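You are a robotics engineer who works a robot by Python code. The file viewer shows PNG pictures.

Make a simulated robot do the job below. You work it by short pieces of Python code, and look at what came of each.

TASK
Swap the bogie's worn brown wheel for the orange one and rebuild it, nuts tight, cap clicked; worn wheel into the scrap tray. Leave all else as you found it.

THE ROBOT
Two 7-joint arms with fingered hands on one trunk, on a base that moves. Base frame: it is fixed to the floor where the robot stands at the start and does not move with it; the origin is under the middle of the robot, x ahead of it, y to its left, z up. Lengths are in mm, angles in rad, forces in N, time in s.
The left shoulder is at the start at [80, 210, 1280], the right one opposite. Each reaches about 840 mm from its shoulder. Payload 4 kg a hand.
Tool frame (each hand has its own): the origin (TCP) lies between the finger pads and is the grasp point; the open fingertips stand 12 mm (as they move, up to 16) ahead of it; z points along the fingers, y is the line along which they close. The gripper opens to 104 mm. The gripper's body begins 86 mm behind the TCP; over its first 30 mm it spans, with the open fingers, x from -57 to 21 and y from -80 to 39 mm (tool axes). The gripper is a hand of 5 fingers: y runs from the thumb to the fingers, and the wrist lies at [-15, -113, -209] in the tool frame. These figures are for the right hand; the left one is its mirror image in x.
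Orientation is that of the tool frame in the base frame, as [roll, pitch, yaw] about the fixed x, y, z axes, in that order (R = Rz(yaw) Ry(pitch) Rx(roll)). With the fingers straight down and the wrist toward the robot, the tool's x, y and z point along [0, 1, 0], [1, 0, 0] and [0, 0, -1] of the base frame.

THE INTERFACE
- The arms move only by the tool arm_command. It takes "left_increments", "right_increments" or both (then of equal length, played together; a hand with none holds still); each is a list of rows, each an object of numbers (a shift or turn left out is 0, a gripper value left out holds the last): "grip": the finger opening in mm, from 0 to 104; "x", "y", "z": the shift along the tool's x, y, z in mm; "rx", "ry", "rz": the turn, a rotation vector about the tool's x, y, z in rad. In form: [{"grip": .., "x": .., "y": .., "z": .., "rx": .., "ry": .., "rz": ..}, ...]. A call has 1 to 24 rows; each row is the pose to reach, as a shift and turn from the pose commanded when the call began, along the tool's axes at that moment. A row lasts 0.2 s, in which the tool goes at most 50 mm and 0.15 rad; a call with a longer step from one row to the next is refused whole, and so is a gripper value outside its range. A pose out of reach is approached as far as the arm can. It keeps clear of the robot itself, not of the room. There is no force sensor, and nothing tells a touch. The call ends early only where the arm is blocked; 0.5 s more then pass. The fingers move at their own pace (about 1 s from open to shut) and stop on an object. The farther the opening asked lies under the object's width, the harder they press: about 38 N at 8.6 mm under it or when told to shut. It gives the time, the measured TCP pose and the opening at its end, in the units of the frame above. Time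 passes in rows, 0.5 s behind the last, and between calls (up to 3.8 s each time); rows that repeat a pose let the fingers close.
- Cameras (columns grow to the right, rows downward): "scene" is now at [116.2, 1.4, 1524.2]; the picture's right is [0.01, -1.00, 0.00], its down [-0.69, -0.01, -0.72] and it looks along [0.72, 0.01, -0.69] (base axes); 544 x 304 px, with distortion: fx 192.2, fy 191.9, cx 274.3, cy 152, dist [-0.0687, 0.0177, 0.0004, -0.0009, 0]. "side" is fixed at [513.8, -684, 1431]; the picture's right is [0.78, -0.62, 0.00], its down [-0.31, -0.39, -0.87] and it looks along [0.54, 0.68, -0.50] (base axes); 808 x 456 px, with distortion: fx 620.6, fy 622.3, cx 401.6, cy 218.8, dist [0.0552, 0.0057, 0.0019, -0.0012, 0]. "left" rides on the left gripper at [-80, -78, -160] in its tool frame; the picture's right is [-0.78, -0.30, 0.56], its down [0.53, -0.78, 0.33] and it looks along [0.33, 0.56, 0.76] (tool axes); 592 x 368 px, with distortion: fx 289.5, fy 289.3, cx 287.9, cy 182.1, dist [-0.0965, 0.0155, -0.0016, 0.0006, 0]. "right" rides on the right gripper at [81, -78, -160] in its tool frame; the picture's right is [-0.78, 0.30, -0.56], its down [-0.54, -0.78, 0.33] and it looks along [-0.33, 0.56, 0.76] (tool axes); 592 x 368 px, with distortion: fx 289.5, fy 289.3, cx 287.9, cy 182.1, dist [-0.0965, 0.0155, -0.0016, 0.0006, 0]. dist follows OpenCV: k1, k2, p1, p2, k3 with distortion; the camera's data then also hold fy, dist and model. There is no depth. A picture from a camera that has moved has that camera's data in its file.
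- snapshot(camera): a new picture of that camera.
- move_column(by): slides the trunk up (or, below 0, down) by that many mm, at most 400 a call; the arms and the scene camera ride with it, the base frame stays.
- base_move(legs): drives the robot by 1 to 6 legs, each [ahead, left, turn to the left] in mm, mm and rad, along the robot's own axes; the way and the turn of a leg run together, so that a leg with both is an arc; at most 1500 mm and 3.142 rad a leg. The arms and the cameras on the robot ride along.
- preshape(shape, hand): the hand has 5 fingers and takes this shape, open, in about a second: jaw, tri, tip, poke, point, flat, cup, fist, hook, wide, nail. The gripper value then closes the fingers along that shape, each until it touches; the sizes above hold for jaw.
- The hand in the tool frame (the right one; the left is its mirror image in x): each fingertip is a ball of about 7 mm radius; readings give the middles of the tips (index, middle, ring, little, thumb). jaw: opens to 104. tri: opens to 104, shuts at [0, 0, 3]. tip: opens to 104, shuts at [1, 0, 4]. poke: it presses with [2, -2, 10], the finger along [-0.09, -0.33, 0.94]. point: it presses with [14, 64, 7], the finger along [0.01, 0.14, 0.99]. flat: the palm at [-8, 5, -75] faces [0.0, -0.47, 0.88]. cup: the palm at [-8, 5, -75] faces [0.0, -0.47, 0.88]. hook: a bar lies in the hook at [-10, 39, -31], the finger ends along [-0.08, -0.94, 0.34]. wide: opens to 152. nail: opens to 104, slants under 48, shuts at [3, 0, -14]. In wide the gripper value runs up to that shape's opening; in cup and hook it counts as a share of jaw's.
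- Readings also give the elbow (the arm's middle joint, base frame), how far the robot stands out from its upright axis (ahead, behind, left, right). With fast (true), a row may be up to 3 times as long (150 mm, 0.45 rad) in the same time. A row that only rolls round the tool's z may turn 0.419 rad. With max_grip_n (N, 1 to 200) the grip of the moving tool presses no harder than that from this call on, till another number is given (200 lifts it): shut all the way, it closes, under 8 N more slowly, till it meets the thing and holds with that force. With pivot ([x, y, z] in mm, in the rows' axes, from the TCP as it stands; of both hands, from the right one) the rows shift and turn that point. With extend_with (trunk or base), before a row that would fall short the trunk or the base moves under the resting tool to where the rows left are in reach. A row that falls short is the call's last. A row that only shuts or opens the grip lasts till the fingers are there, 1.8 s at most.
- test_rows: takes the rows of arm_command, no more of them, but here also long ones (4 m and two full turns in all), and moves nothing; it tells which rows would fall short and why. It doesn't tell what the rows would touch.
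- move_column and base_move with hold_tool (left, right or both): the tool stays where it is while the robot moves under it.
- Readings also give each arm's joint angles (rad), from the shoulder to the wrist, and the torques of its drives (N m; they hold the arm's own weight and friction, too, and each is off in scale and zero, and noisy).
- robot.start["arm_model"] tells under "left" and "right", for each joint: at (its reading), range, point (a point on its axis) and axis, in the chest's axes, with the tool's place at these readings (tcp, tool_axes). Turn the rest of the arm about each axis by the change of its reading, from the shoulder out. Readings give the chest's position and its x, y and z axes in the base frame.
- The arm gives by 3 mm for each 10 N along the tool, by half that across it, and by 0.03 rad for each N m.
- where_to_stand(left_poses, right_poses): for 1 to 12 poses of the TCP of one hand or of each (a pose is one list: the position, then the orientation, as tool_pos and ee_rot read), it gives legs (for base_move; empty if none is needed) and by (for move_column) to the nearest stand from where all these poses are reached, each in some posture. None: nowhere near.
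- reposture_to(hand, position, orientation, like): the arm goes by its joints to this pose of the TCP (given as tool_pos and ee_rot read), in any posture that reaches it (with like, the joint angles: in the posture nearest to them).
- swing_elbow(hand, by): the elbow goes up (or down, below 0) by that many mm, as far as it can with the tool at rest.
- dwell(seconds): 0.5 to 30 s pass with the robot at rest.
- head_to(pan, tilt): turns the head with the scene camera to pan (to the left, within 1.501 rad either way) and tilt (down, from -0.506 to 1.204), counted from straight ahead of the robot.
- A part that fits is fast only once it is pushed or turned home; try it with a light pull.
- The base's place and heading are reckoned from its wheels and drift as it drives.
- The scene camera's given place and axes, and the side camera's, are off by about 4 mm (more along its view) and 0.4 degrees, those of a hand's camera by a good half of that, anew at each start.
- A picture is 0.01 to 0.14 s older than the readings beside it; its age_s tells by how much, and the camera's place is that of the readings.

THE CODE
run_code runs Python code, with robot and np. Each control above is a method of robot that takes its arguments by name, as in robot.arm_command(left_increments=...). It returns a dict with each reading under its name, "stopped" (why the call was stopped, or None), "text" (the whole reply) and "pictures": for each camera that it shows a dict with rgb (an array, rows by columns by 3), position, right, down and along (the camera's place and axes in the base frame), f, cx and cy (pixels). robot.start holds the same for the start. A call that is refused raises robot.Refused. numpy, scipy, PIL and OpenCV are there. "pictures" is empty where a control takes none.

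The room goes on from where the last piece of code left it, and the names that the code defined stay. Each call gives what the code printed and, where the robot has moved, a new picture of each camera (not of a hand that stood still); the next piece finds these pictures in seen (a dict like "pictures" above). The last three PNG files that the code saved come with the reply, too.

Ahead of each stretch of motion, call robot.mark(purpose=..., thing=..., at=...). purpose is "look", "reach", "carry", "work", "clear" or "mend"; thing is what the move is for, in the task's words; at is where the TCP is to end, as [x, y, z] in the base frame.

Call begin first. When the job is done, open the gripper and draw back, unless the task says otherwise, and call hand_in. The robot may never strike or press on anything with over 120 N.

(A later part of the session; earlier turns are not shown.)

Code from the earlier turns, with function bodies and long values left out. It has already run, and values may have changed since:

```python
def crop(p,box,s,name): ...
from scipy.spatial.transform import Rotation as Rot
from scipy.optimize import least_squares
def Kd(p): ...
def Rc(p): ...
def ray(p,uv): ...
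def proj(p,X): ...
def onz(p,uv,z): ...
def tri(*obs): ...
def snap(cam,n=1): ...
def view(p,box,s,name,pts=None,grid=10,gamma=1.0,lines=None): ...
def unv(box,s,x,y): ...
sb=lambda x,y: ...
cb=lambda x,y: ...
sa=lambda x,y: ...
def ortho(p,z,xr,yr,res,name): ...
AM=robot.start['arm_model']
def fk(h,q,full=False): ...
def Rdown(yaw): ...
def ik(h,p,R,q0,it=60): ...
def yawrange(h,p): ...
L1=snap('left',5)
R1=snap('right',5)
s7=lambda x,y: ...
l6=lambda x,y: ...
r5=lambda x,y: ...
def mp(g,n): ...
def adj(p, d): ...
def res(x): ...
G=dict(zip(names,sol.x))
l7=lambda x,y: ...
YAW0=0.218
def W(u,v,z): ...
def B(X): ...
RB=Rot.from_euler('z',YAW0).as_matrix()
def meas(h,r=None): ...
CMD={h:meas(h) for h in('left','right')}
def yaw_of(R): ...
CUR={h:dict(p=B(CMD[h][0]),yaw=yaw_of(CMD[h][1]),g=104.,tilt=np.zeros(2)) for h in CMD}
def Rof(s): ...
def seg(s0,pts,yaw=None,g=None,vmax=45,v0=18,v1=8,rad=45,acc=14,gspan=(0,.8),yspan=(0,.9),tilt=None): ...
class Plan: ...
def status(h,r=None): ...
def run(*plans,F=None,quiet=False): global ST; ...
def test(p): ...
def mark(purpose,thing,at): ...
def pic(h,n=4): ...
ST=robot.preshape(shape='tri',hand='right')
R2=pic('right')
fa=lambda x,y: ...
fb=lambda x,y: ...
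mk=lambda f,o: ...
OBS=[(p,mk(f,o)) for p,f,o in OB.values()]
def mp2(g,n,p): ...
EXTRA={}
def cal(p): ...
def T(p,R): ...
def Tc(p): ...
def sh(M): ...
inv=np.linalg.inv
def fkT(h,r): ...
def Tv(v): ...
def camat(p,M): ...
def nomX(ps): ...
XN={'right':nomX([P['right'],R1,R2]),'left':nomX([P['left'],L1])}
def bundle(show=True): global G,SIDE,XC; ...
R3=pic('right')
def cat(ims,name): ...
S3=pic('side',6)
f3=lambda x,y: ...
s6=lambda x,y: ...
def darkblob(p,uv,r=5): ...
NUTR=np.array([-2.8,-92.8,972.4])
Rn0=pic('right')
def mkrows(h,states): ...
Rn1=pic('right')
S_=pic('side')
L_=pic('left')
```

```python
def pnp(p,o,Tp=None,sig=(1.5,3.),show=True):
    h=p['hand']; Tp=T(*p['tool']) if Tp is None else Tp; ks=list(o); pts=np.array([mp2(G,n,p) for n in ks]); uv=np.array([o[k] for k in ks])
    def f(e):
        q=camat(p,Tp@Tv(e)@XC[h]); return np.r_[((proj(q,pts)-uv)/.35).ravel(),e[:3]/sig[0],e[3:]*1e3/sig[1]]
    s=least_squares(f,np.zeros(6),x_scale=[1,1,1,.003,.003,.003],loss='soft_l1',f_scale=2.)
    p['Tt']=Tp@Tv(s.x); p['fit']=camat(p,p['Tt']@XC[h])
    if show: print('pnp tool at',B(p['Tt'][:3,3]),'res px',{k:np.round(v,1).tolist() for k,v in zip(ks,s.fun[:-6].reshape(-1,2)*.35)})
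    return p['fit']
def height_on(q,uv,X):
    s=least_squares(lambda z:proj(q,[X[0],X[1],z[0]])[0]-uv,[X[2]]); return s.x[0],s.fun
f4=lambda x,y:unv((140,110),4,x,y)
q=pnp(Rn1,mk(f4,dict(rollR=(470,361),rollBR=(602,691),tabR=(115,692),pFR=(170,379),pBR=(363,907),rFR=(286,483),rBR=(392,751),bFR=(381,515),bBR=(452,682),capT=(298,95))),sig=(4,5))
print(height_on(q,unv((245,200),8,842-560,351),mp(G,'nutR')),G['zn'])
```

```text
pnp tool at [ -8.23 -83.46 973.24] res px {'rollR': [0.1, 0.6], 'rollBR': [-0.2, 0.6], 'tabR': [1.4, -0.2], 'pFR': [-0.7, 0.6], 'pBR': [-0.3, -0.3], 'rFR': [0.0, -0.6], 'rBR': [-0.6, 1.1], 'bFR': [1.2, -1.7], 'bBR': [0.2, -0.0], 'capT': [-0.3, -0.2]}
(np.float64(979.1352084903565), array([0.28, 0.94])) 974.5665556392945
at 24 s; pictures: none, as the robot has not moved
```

```python
mark('mend','right nut',NUTR+[0,0,24])
pl=Plan('right')
for g,dz,dy in ((14,4,0),(24,10,0),(36,17,0),(48,22,-.14),(48,24,-.28)): pl.rows.append(dict(CUR['right'],p=NUTR+[0,0,dz],g=g,yaw=2.3+dy))
pl.turn(-1.2,w=.38)
test(pl); run(pl,F=12)
Rn2=pic('right'); S_=pic('side')
view(Rn2,(130,190,330,368),6,'a.png',gamma=.8)
cat([view(S3,(360,205,420,275),9,None,gamma=.7),view(S_,(360,205,420,275),9,None,gamma=.7)],'b.png')
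```

```text
every row is in reach
right fingertips at the last pose, as now bent (base frame): [[977.0, -86.0, 995.0], [969.0, -97.0, 994.0], [943.0, -95.0, 1062.0], [932.0, -101.0, 1067.0], [964.0, -97.0, 1005.0]]
right at [ -5.22 -90.62 997.3 ] err [-2.42  2.18  0.9 ] yaw -1.2 roterr mrad [-2.42 -0.94  1.2 ] w 48.3 t 28.2
   tips [[9.0, 31.0, 3.7], [-9.1, 31.6, 4.2], [-25.2, -6.4, -55.3], [-37.1, -8.2, -61.4], [0.0, -31.2, 3.6]] 
   q [-0.599, 0.663, 0.178, 1.484, -0.859, -2.012, 1.215] tq [0.31, 11.13, -1.12, 4.47, -0.82, 0.25, -0.04] chest z 1279.1
at 28 s; pictures: scene, right, left, side, a.png, b.png
```

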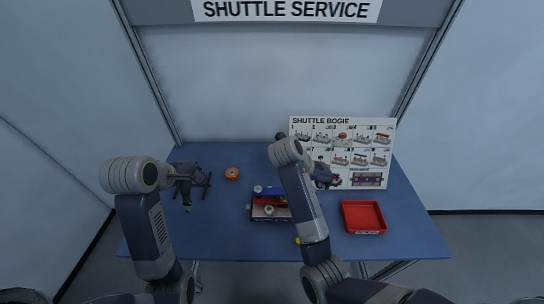

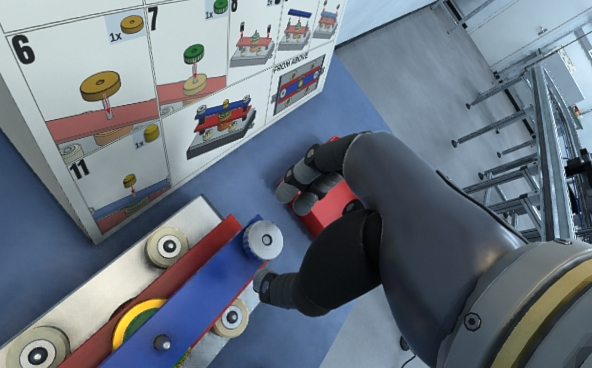

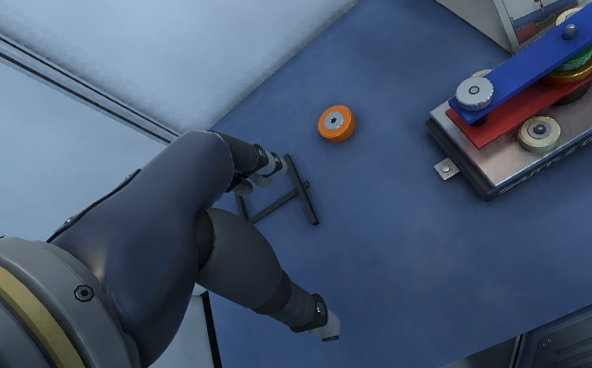

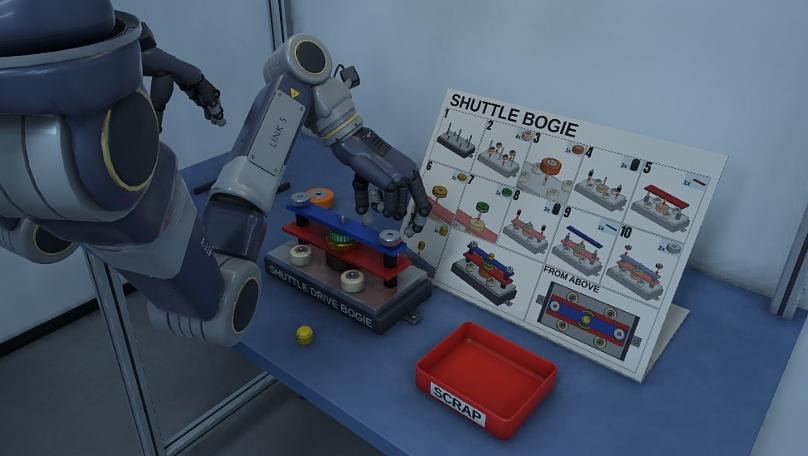

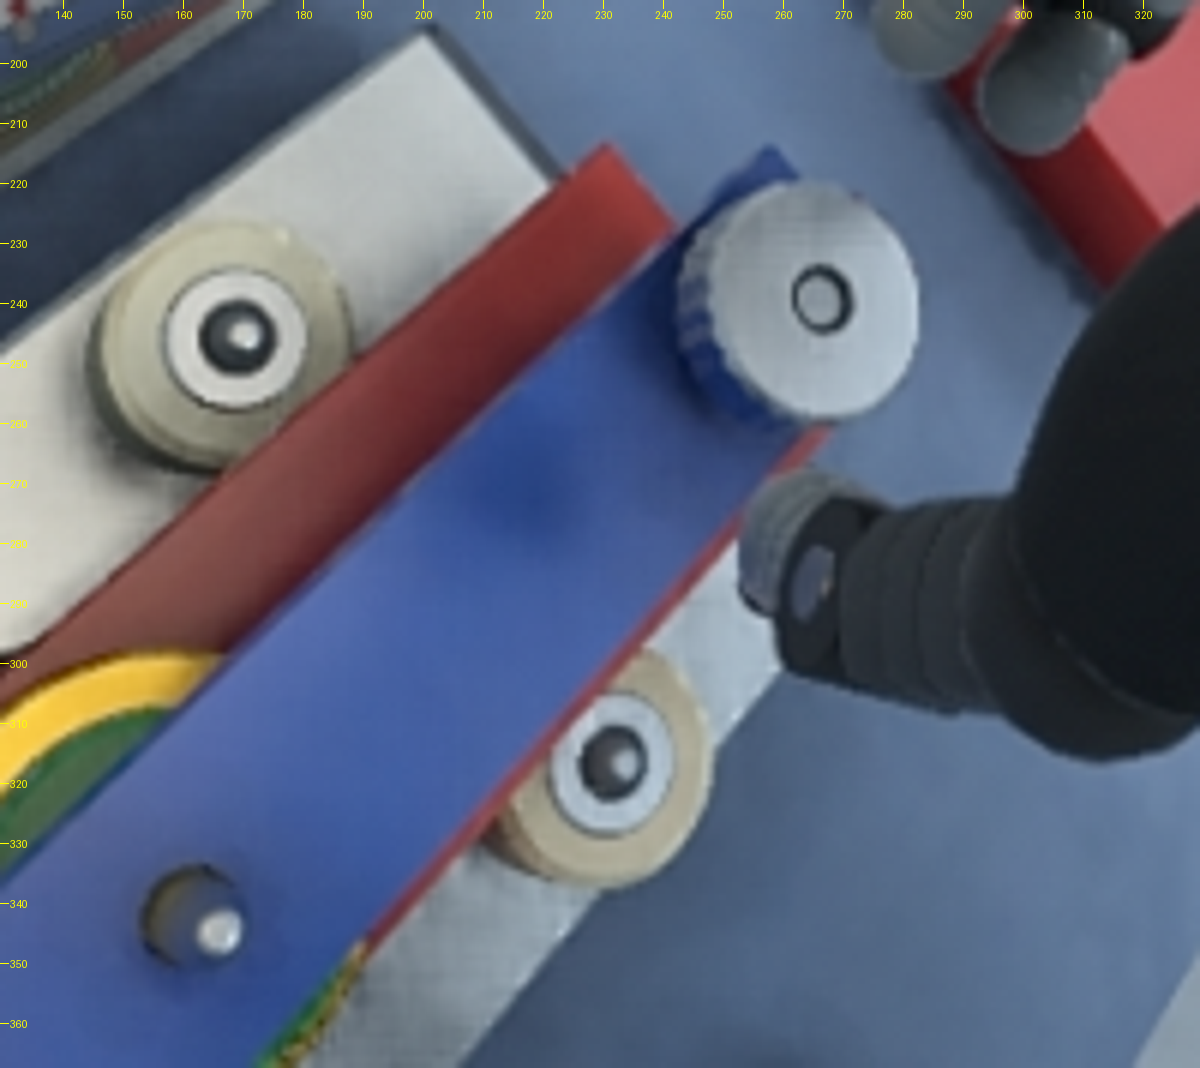

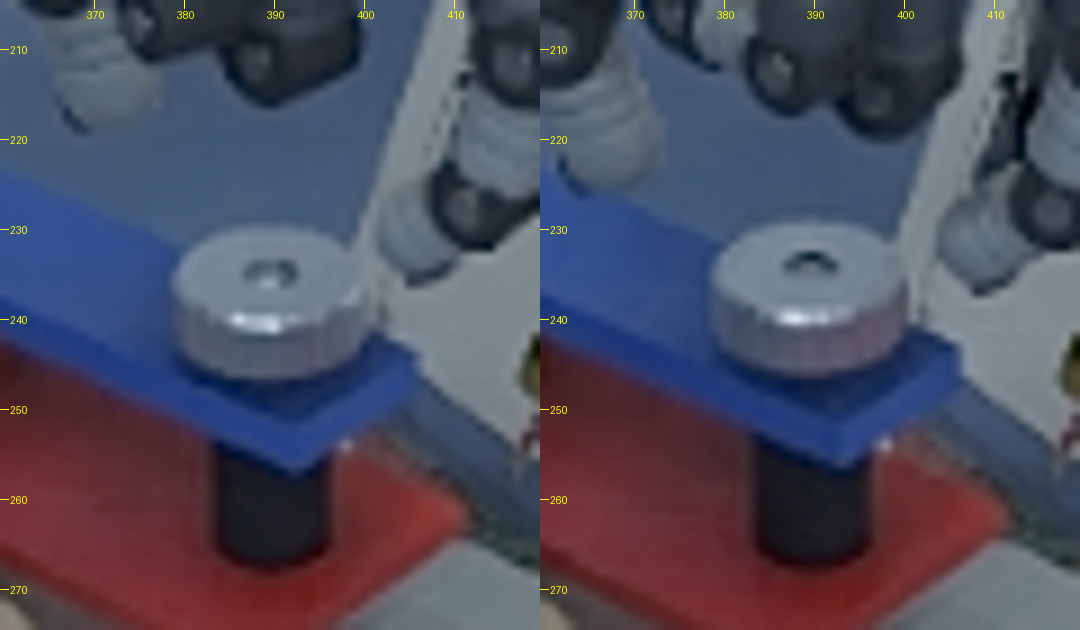

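```python
ch=np.array(ST['chest position']); CA=np.array(ST['chest axes']).T
def ikB(h,p,yaw,q0,dz): return ik(h,CA.T@(W(*p)-ch-[0,0,dz]),CA.T@RB@Rdown(yaw),q0)
for dz in (0,60,90,120):
    q=np.array(ST['right_joint angles']); s=[]
    for y in list(np.arange(-1.2,2.01,.2))+list(np.arange(1.8,-1.61,-.2)):
        q,ok=ikB('right',NUTR,y,q,dz); s.append(f'{q[5]:.2f}'+('' if ok else '!'))
    print(dz,' '.join(s[::2]))
    print('   far',[(lambda a:(round(a[0][3],2),a[1]))(ikB('left',p,0,AM['left']['at'],dz)) for p in((140,385,862),(157,223,865),(55,385,862))])
q=pnp(Rn2,mk(f3,dict(rollBR=(237,338),rollR=(612,763),pBR=(424,35),rBR=(607,142),bBR=(771,146))),sig=(2,3))
print(height_on(q,f3(822,299),mp(G,'nutR')),G['zn'])
```

```text
0 -1.95 -1.79 -1.64 -1.55 -1.57 -1.69 -1.85 -1.97 -1.96 -1.84 -1.70 -1.59 -1.53 -1.57 -1.71 -1.91 -1.97 -1.96
   far [(np.float64(0.92), True), (np.float64(0.98), True), (np.float64(1.32), True)]
60 -1.82 -1.64 -1.46 -1.34 -1.37 -1.52 -1.70 -1.86 -1.97 -1.84 -1.68 -1.50 -1.36 -1.35 -1.47 -1.66 -1.85 -1.97
   far [(np.float64(0.72), True), (np.float64(0.8), True), (np.float64(1.16), True)]
90 -1.75 -1.56 -1.37 -1.24 -1.27 -1.43 -1.62 -1.79 -1.92 -1.79 -1.62 -1.43 -1.27 -1.24 -1.37 -1.56 -1.75 -1.90
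   far [(np.float64(0.59), True), (np.float64(0.68), True), (np.float64(1.06), True)]
120 -1.68 -1.49 -1.28 -1.14 -1.17 -1.34 -1.55 -1.72 -1.84 -1.72 -1.55 -1.34 -1.17 -1.14 -1.28 -1.48 -1.68 -1.83
   far [(np.float64(0.42), True), (np.float64(0.53), True), (np.float64(0.95), True)]
pnp tool at [ -4.13 -91.39 996.95] res px {'rollBR': [-0.0, -0.0], 'rollR': [0.0, -0.2], 'pBR': [-0.3, -0.3], 'rBR': [0.1, 0.1], 'bBR': [0.1, 0.3]}
(np.float64(975.3810758432298), array([-0.13, -0.36])) 974.5665556392945
at 28 s; pictures: none, as the robot has not moved
```

```python
mark('reach','right nut',NUTR+[0,0,1])
ST=robot.move_column(by=90,hold_tool='both'); print(ST['stopped']); status('right'); status('left')
Rn3=pic('right')
view(Rn3,(130,190,330,368),6,'a.png',gamma=.8)
```

```text
None
right at [ -3.84 -91.33 998.  ] err [-1.04  1.47  1.6 ] yaw -1.2 roterr mrad [-0.75 -2.44  5.2 ] w 48.3 t 30.3
   tips [[9.0, 31.0, 3.7], [-9.1, 31.6, 4.2], [-25.2, -6.4, -55.3], [-37.1, -8.2, -61.4], [0.0, -31.2, 3.6]] 
   q [-0.62, 0.518, 0.213, 1.367, -0.782, -1.817, 1.401] tq [0.25, 10.05, -0.95, 5.11, -0.91, 0.1, -0.05] chest z 1368.0
left at [ -70.25  265.48 1064.2 ] err [0.35 1.56 0.6 ] yaw -0.009 roterr mrad [-0.98  2.6  -0.  ] w 103.7 t 30.3
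   tips [[-5.9, 58.6, 3.1], [10.8, 59.6, 4.4], [28.4, 59.6, -0.7], [43.4, 58.0, -18.3], [-0.3, -59.5, 2.3]] 
   q [0.248, 0.134, -0.087, 2.119, 0.106, -1.613, -0.117] tq [-0.62, 5.1, -0.43, 4.7, -0.01, 0.95, 0.05] chest z 1368.0
at 30 s; pictures: scene, side, a.png
```

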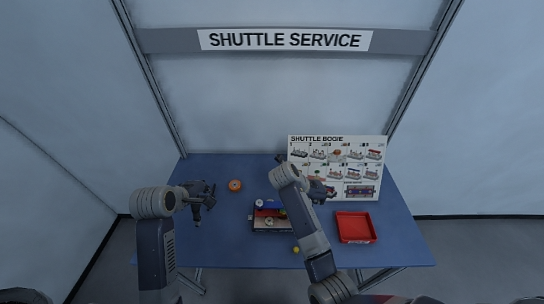

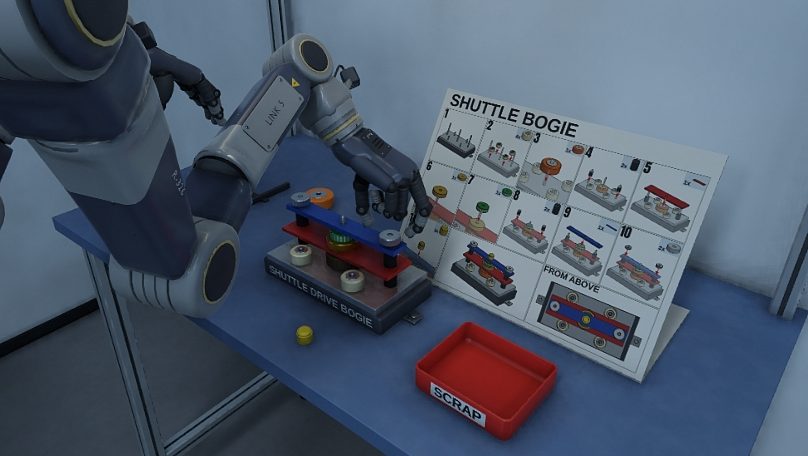

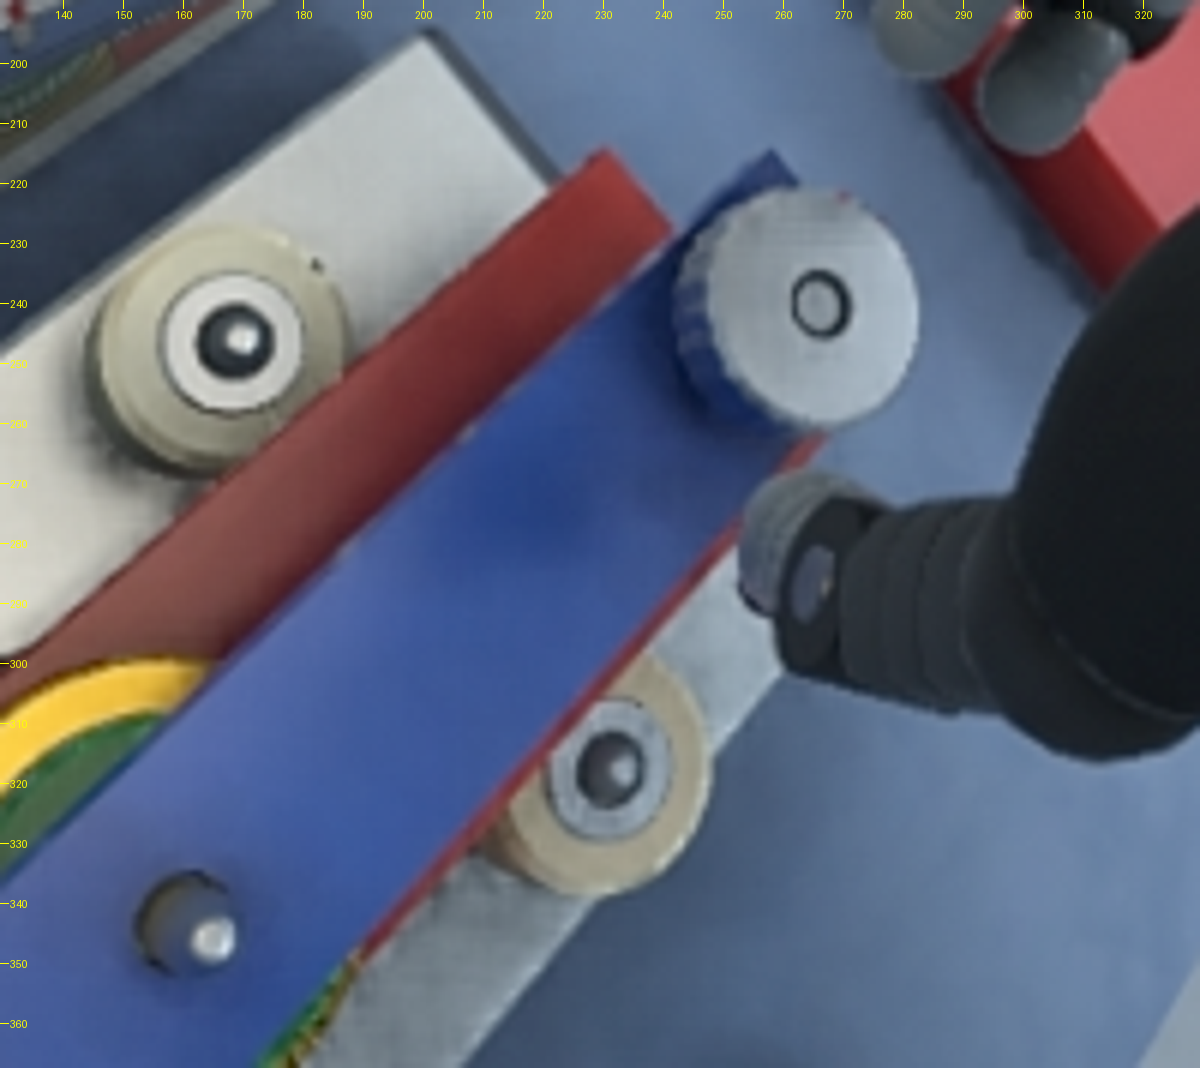

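```python
from scipy.ndimage import map_coordinates, gaussian_filter1d
def samp(p,q,X):
    uv=proj(q,X.reshape(-1,3)); im=p['rgb'].astype(float)
    v=np.stack([map_coordinates(im[...,c],[uv[:,1],uv[:,0]],order=1,mode='nearest') for c in range(3)],-1)
    ok=(uv[:,0]>1)&(uv[:,0]<im.shape[1]-2)&(uv[:,1]>1)&(uv[:,1]<im.shape[0]-2)
    return v.reshape(X.shape[:-1]+(3,)),ok.reshape(X.shape[:-1])
def ringfit(p,q,X,r,mode='edge',search=3.,free=False,ang=None,col=None,win=1.0):
    # X world centre (z known). mode: edge (any colour step), in (brighter inside), out (brighter outside), dark (thin dark line)
    th=np.radians(np.arange(0,360,5.)) if ang is None else np.radians(ang)
    D=np.stack([np.cos(th+YAW0),np.sin(th+YAW0),0*th],1); X=np.array(X,float)
    def resp(c,rs):
        v,ok=samp(p,q,c+D[:,None,:]*rs[None,:,None]); st=rs[1]-rs[0]
        g=v.mean(-1) if col is None else v@np.array(col,float)
        if mode=='edge': a=np.linalg.norm(gaussian_filter1d(v,.35/st,axis=1,order=1),axis=-1)/st
        elif mode=='dark': a=gaussian_filter1d(g,.5/st,axis=1,order=2)/st**2
        else: a=gaussian_filter1d(g,.35/st,axis=1,order=1)/st*(1 if mode=='out' else -1)
        return a*ok
    rs=np.arange(max(.3,r-search*1.45-2),r+search*1.45+2,.1); A=resp(X,rs); A=np.sqrt(np.clip(A,0,np.percentile(A,99)))
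    best=(-1,)
    for dx in np.arange(-search,search+.01,.25):
        for dy in np.arange(-search,search+.01,.25):
            d=D[:,0]*dx+D[:,1]*dy; rr=d+np.sqrt(np.clip(r*r-(dx*dx+dy*dy-d*d),0,None)); s=A[np.arange(len(th)),np.clip(((rr-rs[0])/.1+.5).astype(int),0,len(rs)-1)].sum()
            if s>best[0]: best=(s,dx,dy)
    c=X+[best[1],best[2],0]
    for it in range(3):
        rs=r+np.arange(-win-1.5,win+1.5,.05); A=resp(c,rs); m=np.abs(rs-r)<=win; A=A[:,m]; rs=rs[m]
        k=A.argmax(1); a=A.max(1); w=np.clip(a/max(1e-6,np.percentile(a,70)),0,1)*((k>0)&(k<len(rs)-1)); w[w<.3]=0; e=rs[k]-r
        M=np.c_[D[:,:2],np.ones(len(th))*(1 if free else 0)]; x=np.zeros(3)
        for j in range(8):
            ww=w/(1+((e-M@x)/.25)**2); x=np.linalg.solve((M.T*ww)@M+1e-3*np.eye(3),(M.T*ww)@e)
        c=c+[x[0],x[1],0]; r=r+x[2]
    inl=(w>0)&(np.abs(e-M@x)<.3)
    return dict(c=c,r=r,frac=inl.mean(),uv=proj(q,c)[0],pts=proj(q,c+D[inl]*r) if inl.any() else np.zeros((0,2)))
def guess(p,Tt=None): return camat(p,(T(*p['tool']) if Tt is None else Tt)@XC[p['hand']])
for p in (R2,R3,Rn2,Rn3,R1,L1):
    q=p.get('fit') or guess(p); s=''
    for n in('rollL','rollR','rollBL','rollBR'):
        X=mp2(G,n,p); f=ringfit(p,q,X,9.3,'dark',free=True,search=2); s+=f" {n} d={B(f['c'])[:2]-B(X)[:2]} r={f['r']:.2f} {f['frac']:.2f}"
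    print(s)
    X=mp(G,'nutL' if p is R2 or p is L1 else 'nutR'); f=ringfit(p,q,X,3.6,'dark',free=True,search=2); print('   nut',B(f['c'])[:2]-B(X)[:2],f['r'],f['frac']); f=ringfit(p,q,X,14,'edge',free=True,search=2); print('   nut',B(f['c'])[:2]-B(X)[:2],f['r'],f['frac'])
```

```text
rollL d=[-0.05  0.3 ] r=9.55 0.96 rollR d=[-0.2   0.04] r=9.73 0.69 rollBL d=[-0.39  0.16] r=9.70 0.56 rollBR d=[-0.5   0.65] r=9.18 0.51
   nut [ 0.07 -0.03] 3.6486659487769715 1.0
   nut [ 0.04 -0.01] 14.120593744055636 0.6111111111111112
 rollL d=[-2.39 -1.52] r=9.30 0.00 rollR d=[0.06 0.08] r=9.57 0.54 rollBL d=[-2.39 -1.52] r=9.30 0.00 rollBR d=[0.04 0.12] r=9.70 0.96
   nut [0.14 0.37] 3.6383793798084443 1.0
   nut [0.23 0.48] 14.023509639477147 0.7083333333333334
 rollL d=[-2.39 -1.52] r=9.30 0.00 rollR d=[-0.19  0.01] r=9.67 0.85 rollBL d=[-0.14  0.22] r=9.64 0.72 rollBR d=[-0.21 -0.04] r=9.70 0.99
   nut [-0.46 -0.16] 3.618427674050657 1.0
   nut [-0.54 -0.34] 14.170773614540828 0.5833333333333334
 rollL d=[-2.39 -1.52] r=9.30 0.00 rollR d=[-0.77  0.65] r=9.60 0.72 rollBL d=[-0.39  1.68] r=9.71 0.69 rollBR d=[-0.26  0.74] r=9.70 0.99
   nut [-0.77 -0.09] 3.6406457504033947 1.0
   nut [-0.56 -0.25] 14.460206738857812 0.5555555555555556
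 rollL d=[ 0.   -0.83] r=9.38 0.74 rollR d=[-0.25 -0.63] r=9.39 0.75 rollBL d=[-0.24 -0.43] r=9.04 0.29 rollBR d=[-2.19 -0.74] r=9.04 0.25
   nut [ 0.01 -0.42] 3.6570683949525646 1.0
   nut [-1.13 -0.58] 14.68395860717229 0.5694444444444444
 rollL d=[-0.07  0.51] r=9.58 0.86 rollR d=[-2.39 -1.52] r=9.30 0.00 rollBL d=[-0.78  1.39] r=9.63 0.24 rollBR d=[-1.54  3.56] r=12.07 0.35
   nut [ 0.55 -0.01] 3.6272525565662277 0.9861111111111112
   nut [-0.39  0.32] 14.763606271595243 0.6388888888888888
at 30 s; pictures: none, as the robot has not moved
```

```python
def prior(p):
    A=T(*p['tool']); d=sh(inv(A)@Tc(p)@inv(XN[p['hand']])); return A@Tv(np.r_[d[:3],d[3:]/1e3]/2)
def locate(p,extra=None,show=True,rolls=('rollL','rollR','rollBL','rollBR')):
    Tp=prior(p); q=guess(p,Tp)
    for it,se in enumerate((3.,1.)):
        o=dict(extra or {})
        for n in rolls:
            X=mp2(G,n,p); uv=proj(q,X)[0]
            if (X-q['position'])@q['along']<60 or not(0<uv[0]<592 and 0<uv[1]<368): continue
            f=ringfit(p,q,X,9.68,'dark',search=se)
            if f['frac']>.5: o[n]=f['uv']
        if not o: p['Tt']=Tp; p['fit']=q; print('no landmarks; prior',B(Tp[:3,3])); return q
        q=pnp(p,o,Tp,sig=(1.0,1.8),show=show and it==1)
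    p['lm']=o; return q
def intool(p,X): return p['Tt'][:3,:3].T@(X-p['Tt'][:3,3])
def nutz(p,n,show=True):
    q=p['fit']; X=mp(G,n); f=ringfit(p,q,X+[0,0,1.5],14.15,'edge',search=3); z,e=height_on(q,f['uv'],X)
    print('nut top rise %.2f'%(z-G['zn']),'side res px',e,'frac %.2f'%f['frac'],'post in tool',intool(p,X)); return z
locate(Rn3); nutz(Rn3,'nutR')
mark('work','right nut',NUTR+[0,0,1])
pl=Plan('right').to(NUTR+[0,0,.5],g=42,vmax=14,v0=12,v1=6).grip(19).turn(-1.1,w=.1).turn(1.7,w=.255).dz(4,v=4)
test(pl); run(pl,F=18)
Rn4=pic('right'); locate(Rn4); nutz(Rn4,'nutR')
view(Rn4,(225,180,335,290),8,'a.png',gamma=.8)
```

```text
pnp tool at [ -3.7  -92.61 996.17] res px {'rollR': [-0.0, 0.2], 'rollBL': [0.1, -0.2], 'rollBR': [-0.1, 0.0]}
nut top rise 0.71 side res px [0.09 0.25] frac 0.56 post in tool [ 0.47 -0.5  21.6 ]
every row is in reach
right fingertips at the last pose, as now bent (base frame): [[947.0, -58.0, 974.0], [964.0, -52.0, 974.0], [992.0, -82.0, 1033.0], [1003.0, -79.0, 1040.0], [977.0, -115.0, 975.0]]
right at [ -1.43 -92.48 976.3 ] err [ 1.37  0.32 -0.6 ] yaw 1.7 roterr mrad [2.44 1.33 4.39] w 23.6 t 35.2
   tips [[8.6, 18.2, 2.3], [-10.4, 18.2, 2.4], [-24.6, -5.3, -66.5], [-36.9, -5.8, -70.4], [-2.1, -16.9, 2.2]] 
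   q [0.002, 0.63, 0.089, 1.117, 0.607, -1.843, -1.646] tq [-0.6, 12.0, 0.18, 5.64, 1.24, -1.54, 0.28] chest z 1369.3
no landmarks; prior [ -0.8  -92.53 975.54]
nut top rise 6.08 side res px [-0.61 -1.62] frac 0.50 post in tool [2.5  0.88 0.98]
at 35 s; pictures: scene, right, side, a.png
```

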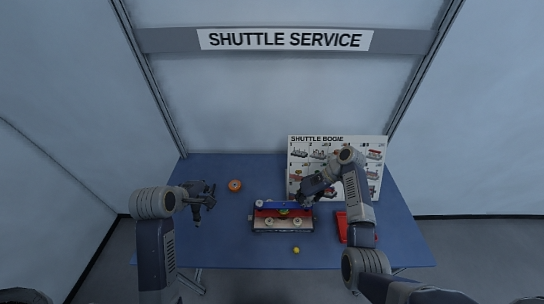

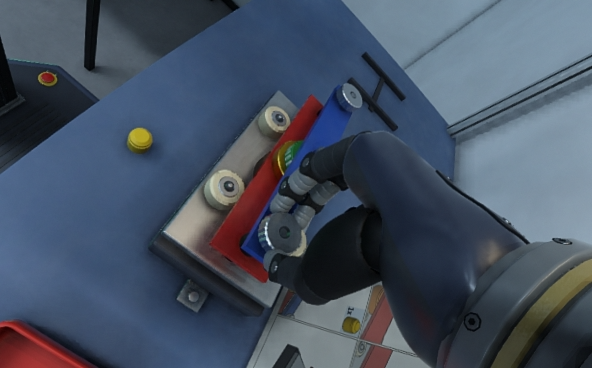

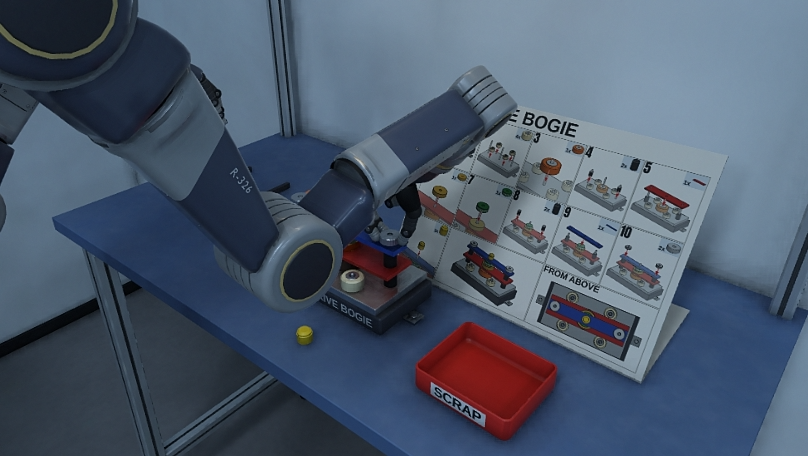

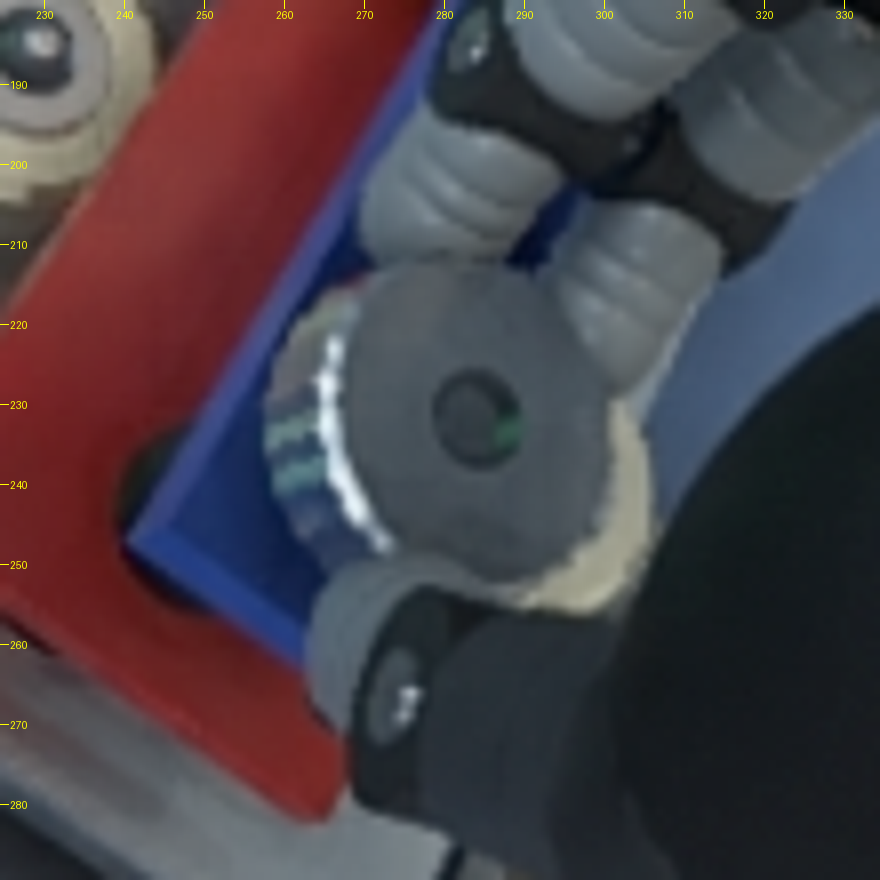

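```python
S_=pic('side'); cat([view(S3,(360,205,420,275),9,None,gamma=.7),view(S_,(360,205,420,275),9,None,gamma=.7)],'b.png')
def circ(X,r,n=40):
    th=np.linspace(0,2*np.pi,n); return np.array(X)+np.stack([np.cos(th),np.sin(th),0*th],1)*r
q=Rn4['fit']
view(Rn4,(130,70,380,320),4,'a.png',gamma=.8,lines=[proj(q,circ(mp2(G,n,Rn4),9.68)) for n in('rollL','rollR','rollBR')]+[proj(q,circ(mp(G,n),14.1)) for n in('nutL','nutR')])
for n in('rollL','rollR'):
    f=ringfit(Rn4,q,mp(G,n),9.68,'dark'); print(f['frac'],B(f['c'])-B(mp(G,n)))
    f=ringfit(Rn4,q,mp(G,n),9.68,'edge'); print(f['frac'],B(f['c'])-B(mp(G,n)))
```

```text
0.25 [2.7 2.  0. ]
0.6111111111111112 [2.4  0.79 0.  ]
0.4861111111111111 [2.28 0.69 0.  ]
0.4444444444444444 [1.98 1.46 0.  ]
at 35 s; pictures: b.png, a.png
```

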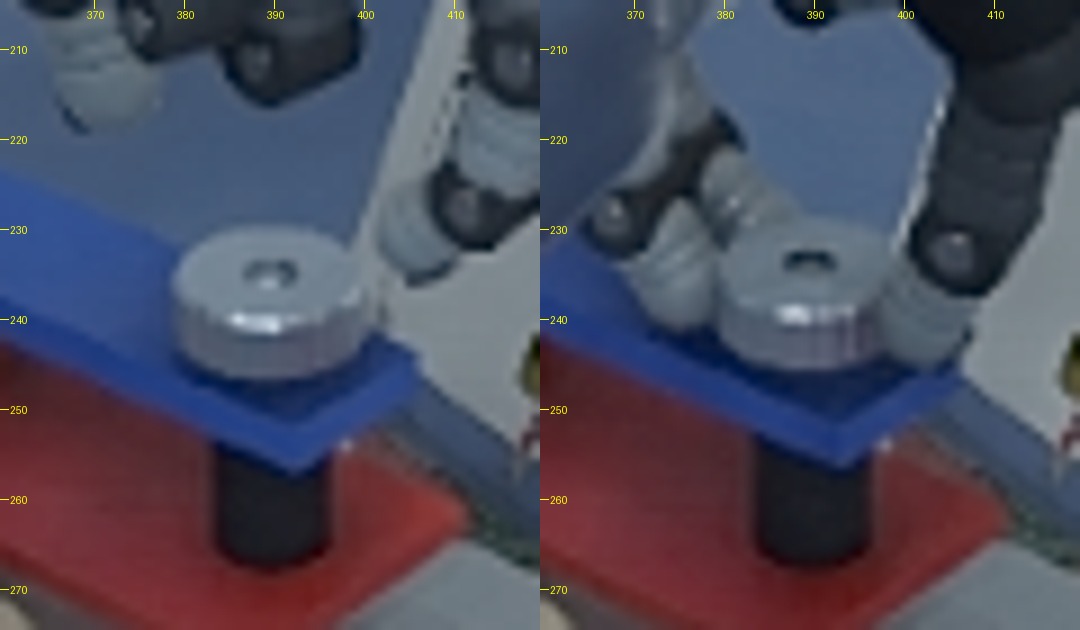

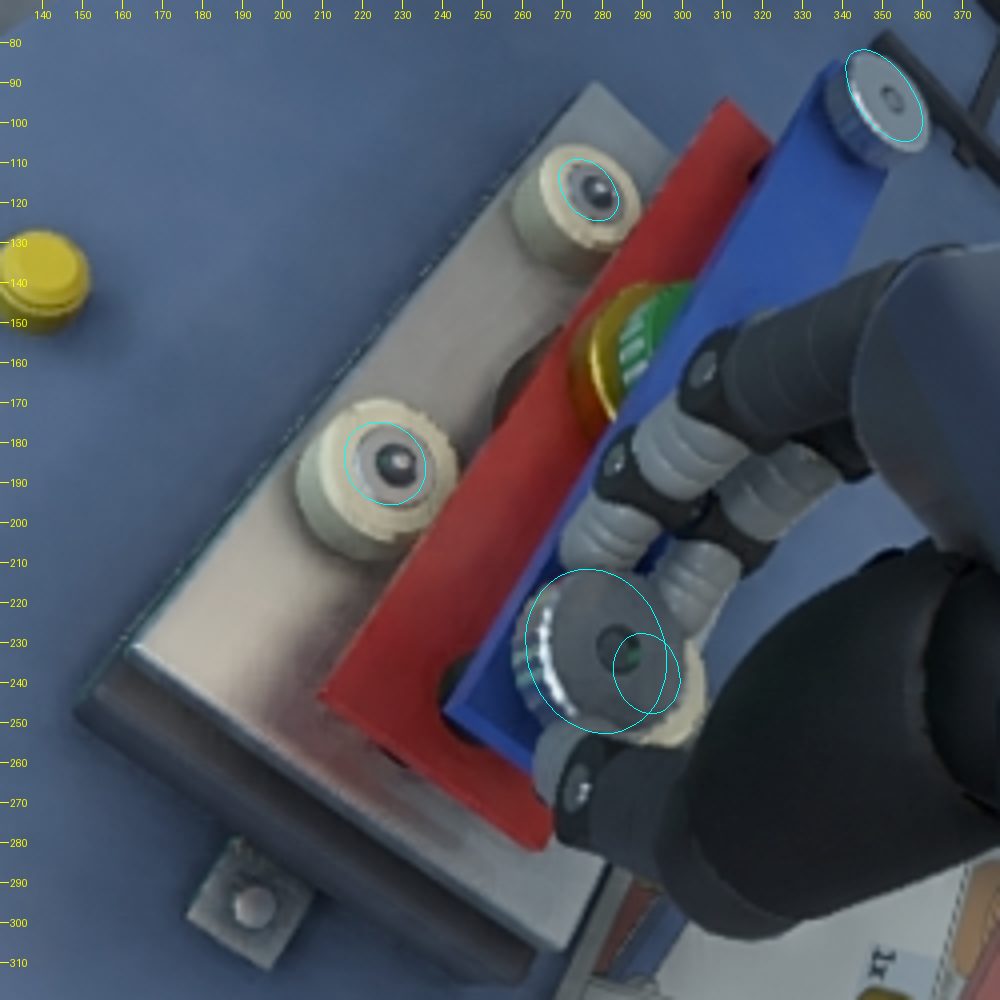

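```python
f5=lambda x,y:unv((130,70),4,x,y)
EXTRA['nutR19']=lambda g:(0,-g['a'],g['zn']+1.8)
EXTRA['nutR09']=lambda g:(0,-g['a'],g['zn']+.9)
OBS.append((Rn4,{**mk(f5,dict(rollL=(597,192),rollR=(396,463),nutL=(893,99),pFL=(596,83),rFL=(727,98),pFR=(128,646),rFR=(322,694),rBR=(543,850),pBR=(564,946),bFR=(445,707),tabR=(253,906),capT=(41,257))),'nutR19':unv((225,180),8,478,419)}))
OBS.append((Rn1,mk(f4,dict(rollR=(470,361),rollBR=(602,691),tabR=(115,692),pFR=(170,379),pBR=(363,907),capT=(298,95)))))
OBS.append((Rn2,{**mk(f3,dict(rollBR=(237,338),rollR=(612,763),pBR=(424,35),rBR=(607,142),bBR=(771,146),nutR09=(822,299))),'rollBL':ringfit(Rn2,Rn2['fit'],mp2(G,'rollBL',Rn2),9.68,'dark')['uv']}))
OBS.append((Rn3,dict(Rn3['lm'])))
for p,o in OBS[3:5]:
    for n in('rollL','rollR','rollBL','rollBR'):
        if n in o:
            f=ringfit(p,p['fit'],mp2(G,n,p),9.68,'dark',search=1.5)
            if f['frac']>.55: o[n]=f['uv']
bundle()
for p,o in OBS[1:]: print(p['hand'],B(p['Tt'][:3,3]),'prior',B(prior(p)[:3,3]),'postR in tool',intool(p,mp(G,'nutR')))
```

```text
x=945.90±0.3 y=6.29±0.3 yaw=0.22±0.0 a=91.73±0.3 zn=975.52±0.7 zc=980.47±0.7 ru=39.81±0.1 rv=53.69±0.2 zr=912.84±0.7 bl=109.60±0.3 bw=15.21±0.1 zb=960.28±0.7 rl=109.47±0.3 rw=27.50±0.1 zred=925.33±0.7 pl=113.58±0.3 pw=58.66±0.2 zp=891.41±0.8 tv=136.39±0.4 zt=856.76±0.9 capTu=-131.51±0.4 capTv=-46.34±0.3 capTz=868.27±0.8 orangeu=156.70±1.4 orangev=222.28±1.0 orangez=873.49±1.8
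centre in B [-3.68  0.5   0.  ] yaw rel mrad 0.7567011068963791 2.2582308108775733
[[-0.72 -5.29  7.5  -3.38 -5.12 -5.12]
 [-0.89  0.74 -2.51  2.07  6.55  2.84]
 [ 0.46  0.09 -3.2  -1.3  -0.59 -1.33]]
[{'rFR': (0.2, -0.8)}, {}, {}, {'bBL': (-1.2, -0.1), 'tip0': (-0.5, 0.8), 'tip4': (0.3, 2.3)}, {'tip1': (2.0, -1.7)}, {}, {'pFR': (1.0, 0.2), 'bFR': (1.5, -1.4), 'capT': (0.4, 1.0)}, {}, {}, {}]
left [ -70.52  263.82 1063.58] prior [ -70.34  263.79 1063.34] postR in tool [-354.41   70.48   87.86]
right [ -94.32 -158.9  1022.54] prior [ -94.44 -159.31 1022.82] postR in tool [68.49 90.21 46.78]
right [  -2.81   -0.06 1007.84] prior [  -1.96   -0.86 1007.98] postR in tool [-91.08  -0.8   32.59]
right [  -1.43  -91.84 1002.16] prior [  -1.37  -91.91 1001.6 ] postR in tool [-2.09 -0.76 26.64]
right [-134.14  -51.17  863.23] prior [-134.68  -50.95  862.85] postR in tool [ -40.25  130.69 -112.04]
right [ -2.39 -92.03 974.87] prior [ -0.8  -92.53 975.54] postR in tool [ 1.11  0.95 -0.65]
right [ -7.83 -83.89 972.95] prior [ -9.54 -83.63 972.94] postR in tool [ 1.87 -8.24 -2.63]
right [ -4.51 -91.27 996.83] prior [ -4.8  -90.57 996.47] postR in tool [ 0.82  0.26 21.31]
right [ -4.14 -92.16 996.84] prior [ -4.16 -91.51 997.28] postR in tool [ 0.78 -0.69 21.32]
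at 35 s; pictures: none, as the robot has not moved
```

```python
def stroke(h,P,y0,y1,gw=19,F=18,lift=4,w=.265,go=42,dzback=4):
    a=Plan(h); a.grip(go); 
    if abs(a.last['p'][2]-(P[2]+dzback))>1.5: a.rows[-1]['p']=np.array(P)+[0,0,dzback]; a.rows.insert(0,dict(CUR[h],g=go))
    a.turn(y0,w=.4)
    a.to(P,vmax=8,v0=8,v1=8)
    run(a,F=F,quiet=True)
    b=Plan(h).grip(gw).turn(y0+np.sign(y1-y0)*.12,w=.12).turn(y1,w=w)
    if lift: b.dz(lift,v=abs(lift))
    run(b)
mark('work','right nut',NUTR+[0,0,6])
stroke('right',NUTR+[-.3,.3,2],-1.4,1.75)
Rn5=pic('right'); S_=pic('side')
cat([view(Rn4,(245,200,315,270),8,None,gamma=.8),view(Rn5,(245,200,315,270),8,None,gamma=.8)],'a.png')
cat([view(S3,(360,205,420,275),9,None,gamma=.7),view(S_,(360,205,420,275),9,None,gamma=.7)],'b.png')
```

```text
right at [ -1.   -92.37 978.1 ] err [ 2.1   0.13 -0.3 ] yaw 1.75 roterr mrad [-0.22 -2.07  4.39] w 23.1 t 42.8
   tips [[8.4, 18.7, 3.7], [-8.7, 16.0, 2.5], [-25.8, -4.6, -65.4], [-36.7, -4.9, -71.4], [-2.3, -17.8, 2.2]] 
   q [-0.009, 0.649, 0.098, 1.094, 0.593, -1.866, -1.688] tq [-1.01, 11.85, 0.03, 5.59, 1.27, -1.62, 0.27] chest z 1369.9
at 43 s; pictures: scene, side, a.png, b.png
```

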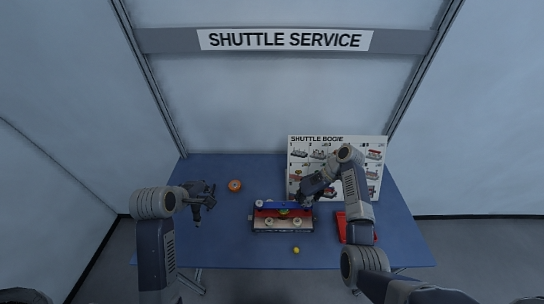

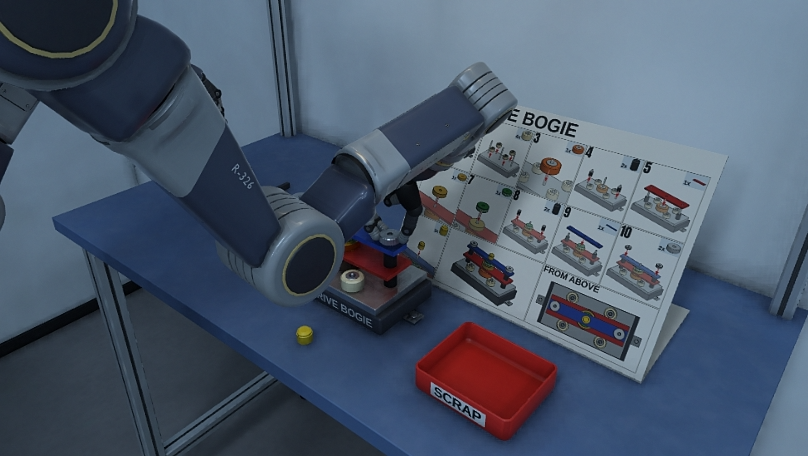

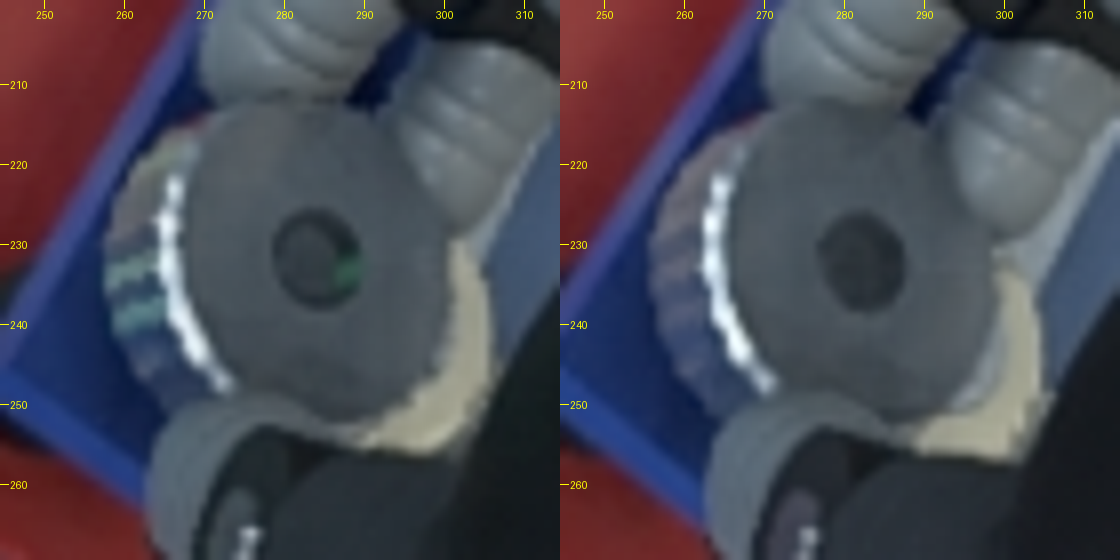

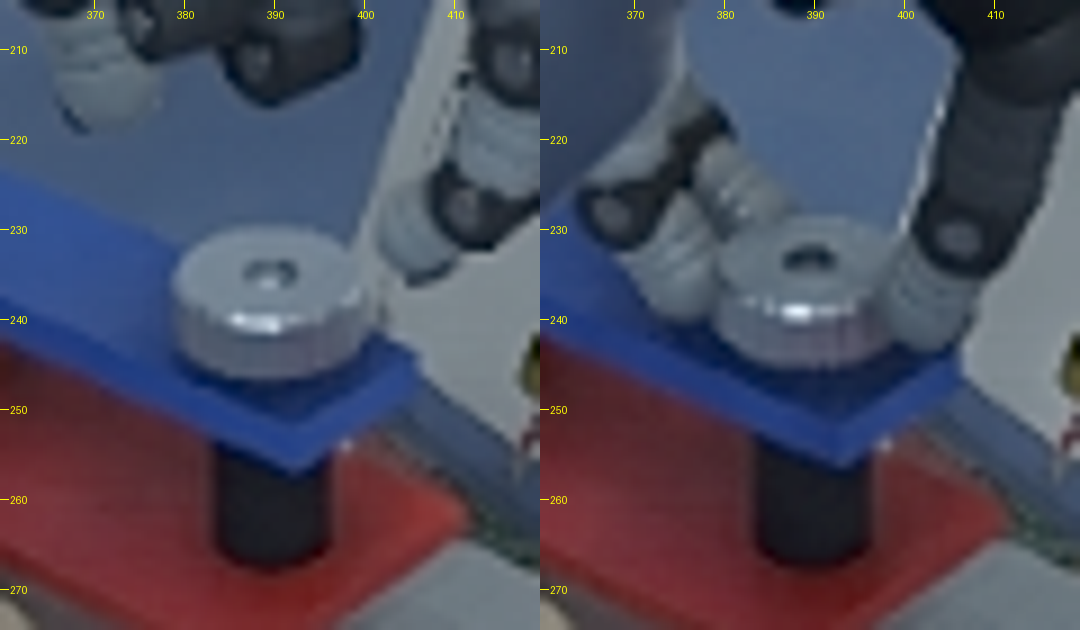

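```python
def siderise(n,show=True):
    p=pic('side',6); q=camat(p,SIDE); X=mp(G,n); uv=darkblob(p,proj(q,X+[0,0,3])[0],4); z,e=height_on(q,uv,X)
    if show: print('side: hole rise %.2f'%(z-G['zn']),e)
    return p
siderise('nutR')
stroke('right',NUTR+[-.6,.3,2.4],-1.4,1.75)
Rn6=pic('right'); S_=siderise('nutR')
cat([view(Rn5,(245,200,315,270),8,None,gamma=.8),view(Rn6,(245,200,315,270),8,None,gamma=.8)],'a.png')
cat([view(S3,(360,205,420,275),9,None,gamma=.7),view(S_,(360,205,420,275),9,None,gamma=.7)],'b.png')
```

```text
side: hole rise 3.46 [ 0.09 -0.  ]
right at [ -1.97 -90.72 979.7 ] err [1.43 1.78 0.9 ] yaw 1.75 roterr mrad [  4.23 -14.48  -1.6 ] w 21.5 t 50.4
   tips [[8.2, 17.7, 4.2], [-9.5, 16.0, 2.8], [-24.7, -4.0, -66.1], [-37.3, -6.2, -71.7], [-1.7, -18.8, 2.3]] 
   q [-0.023, 0.641, 0.12, 1.114, 0.583, -1.864, -1.691] tq [0.17, 10.43, 0.41, 5.29, 0.86, -2.06, 0.3] chest z 1369.8
side: hole rise 3.98 [ 0.09 -0.  ]
at 50 s; pictures: scene, side, a.png, b.png
```

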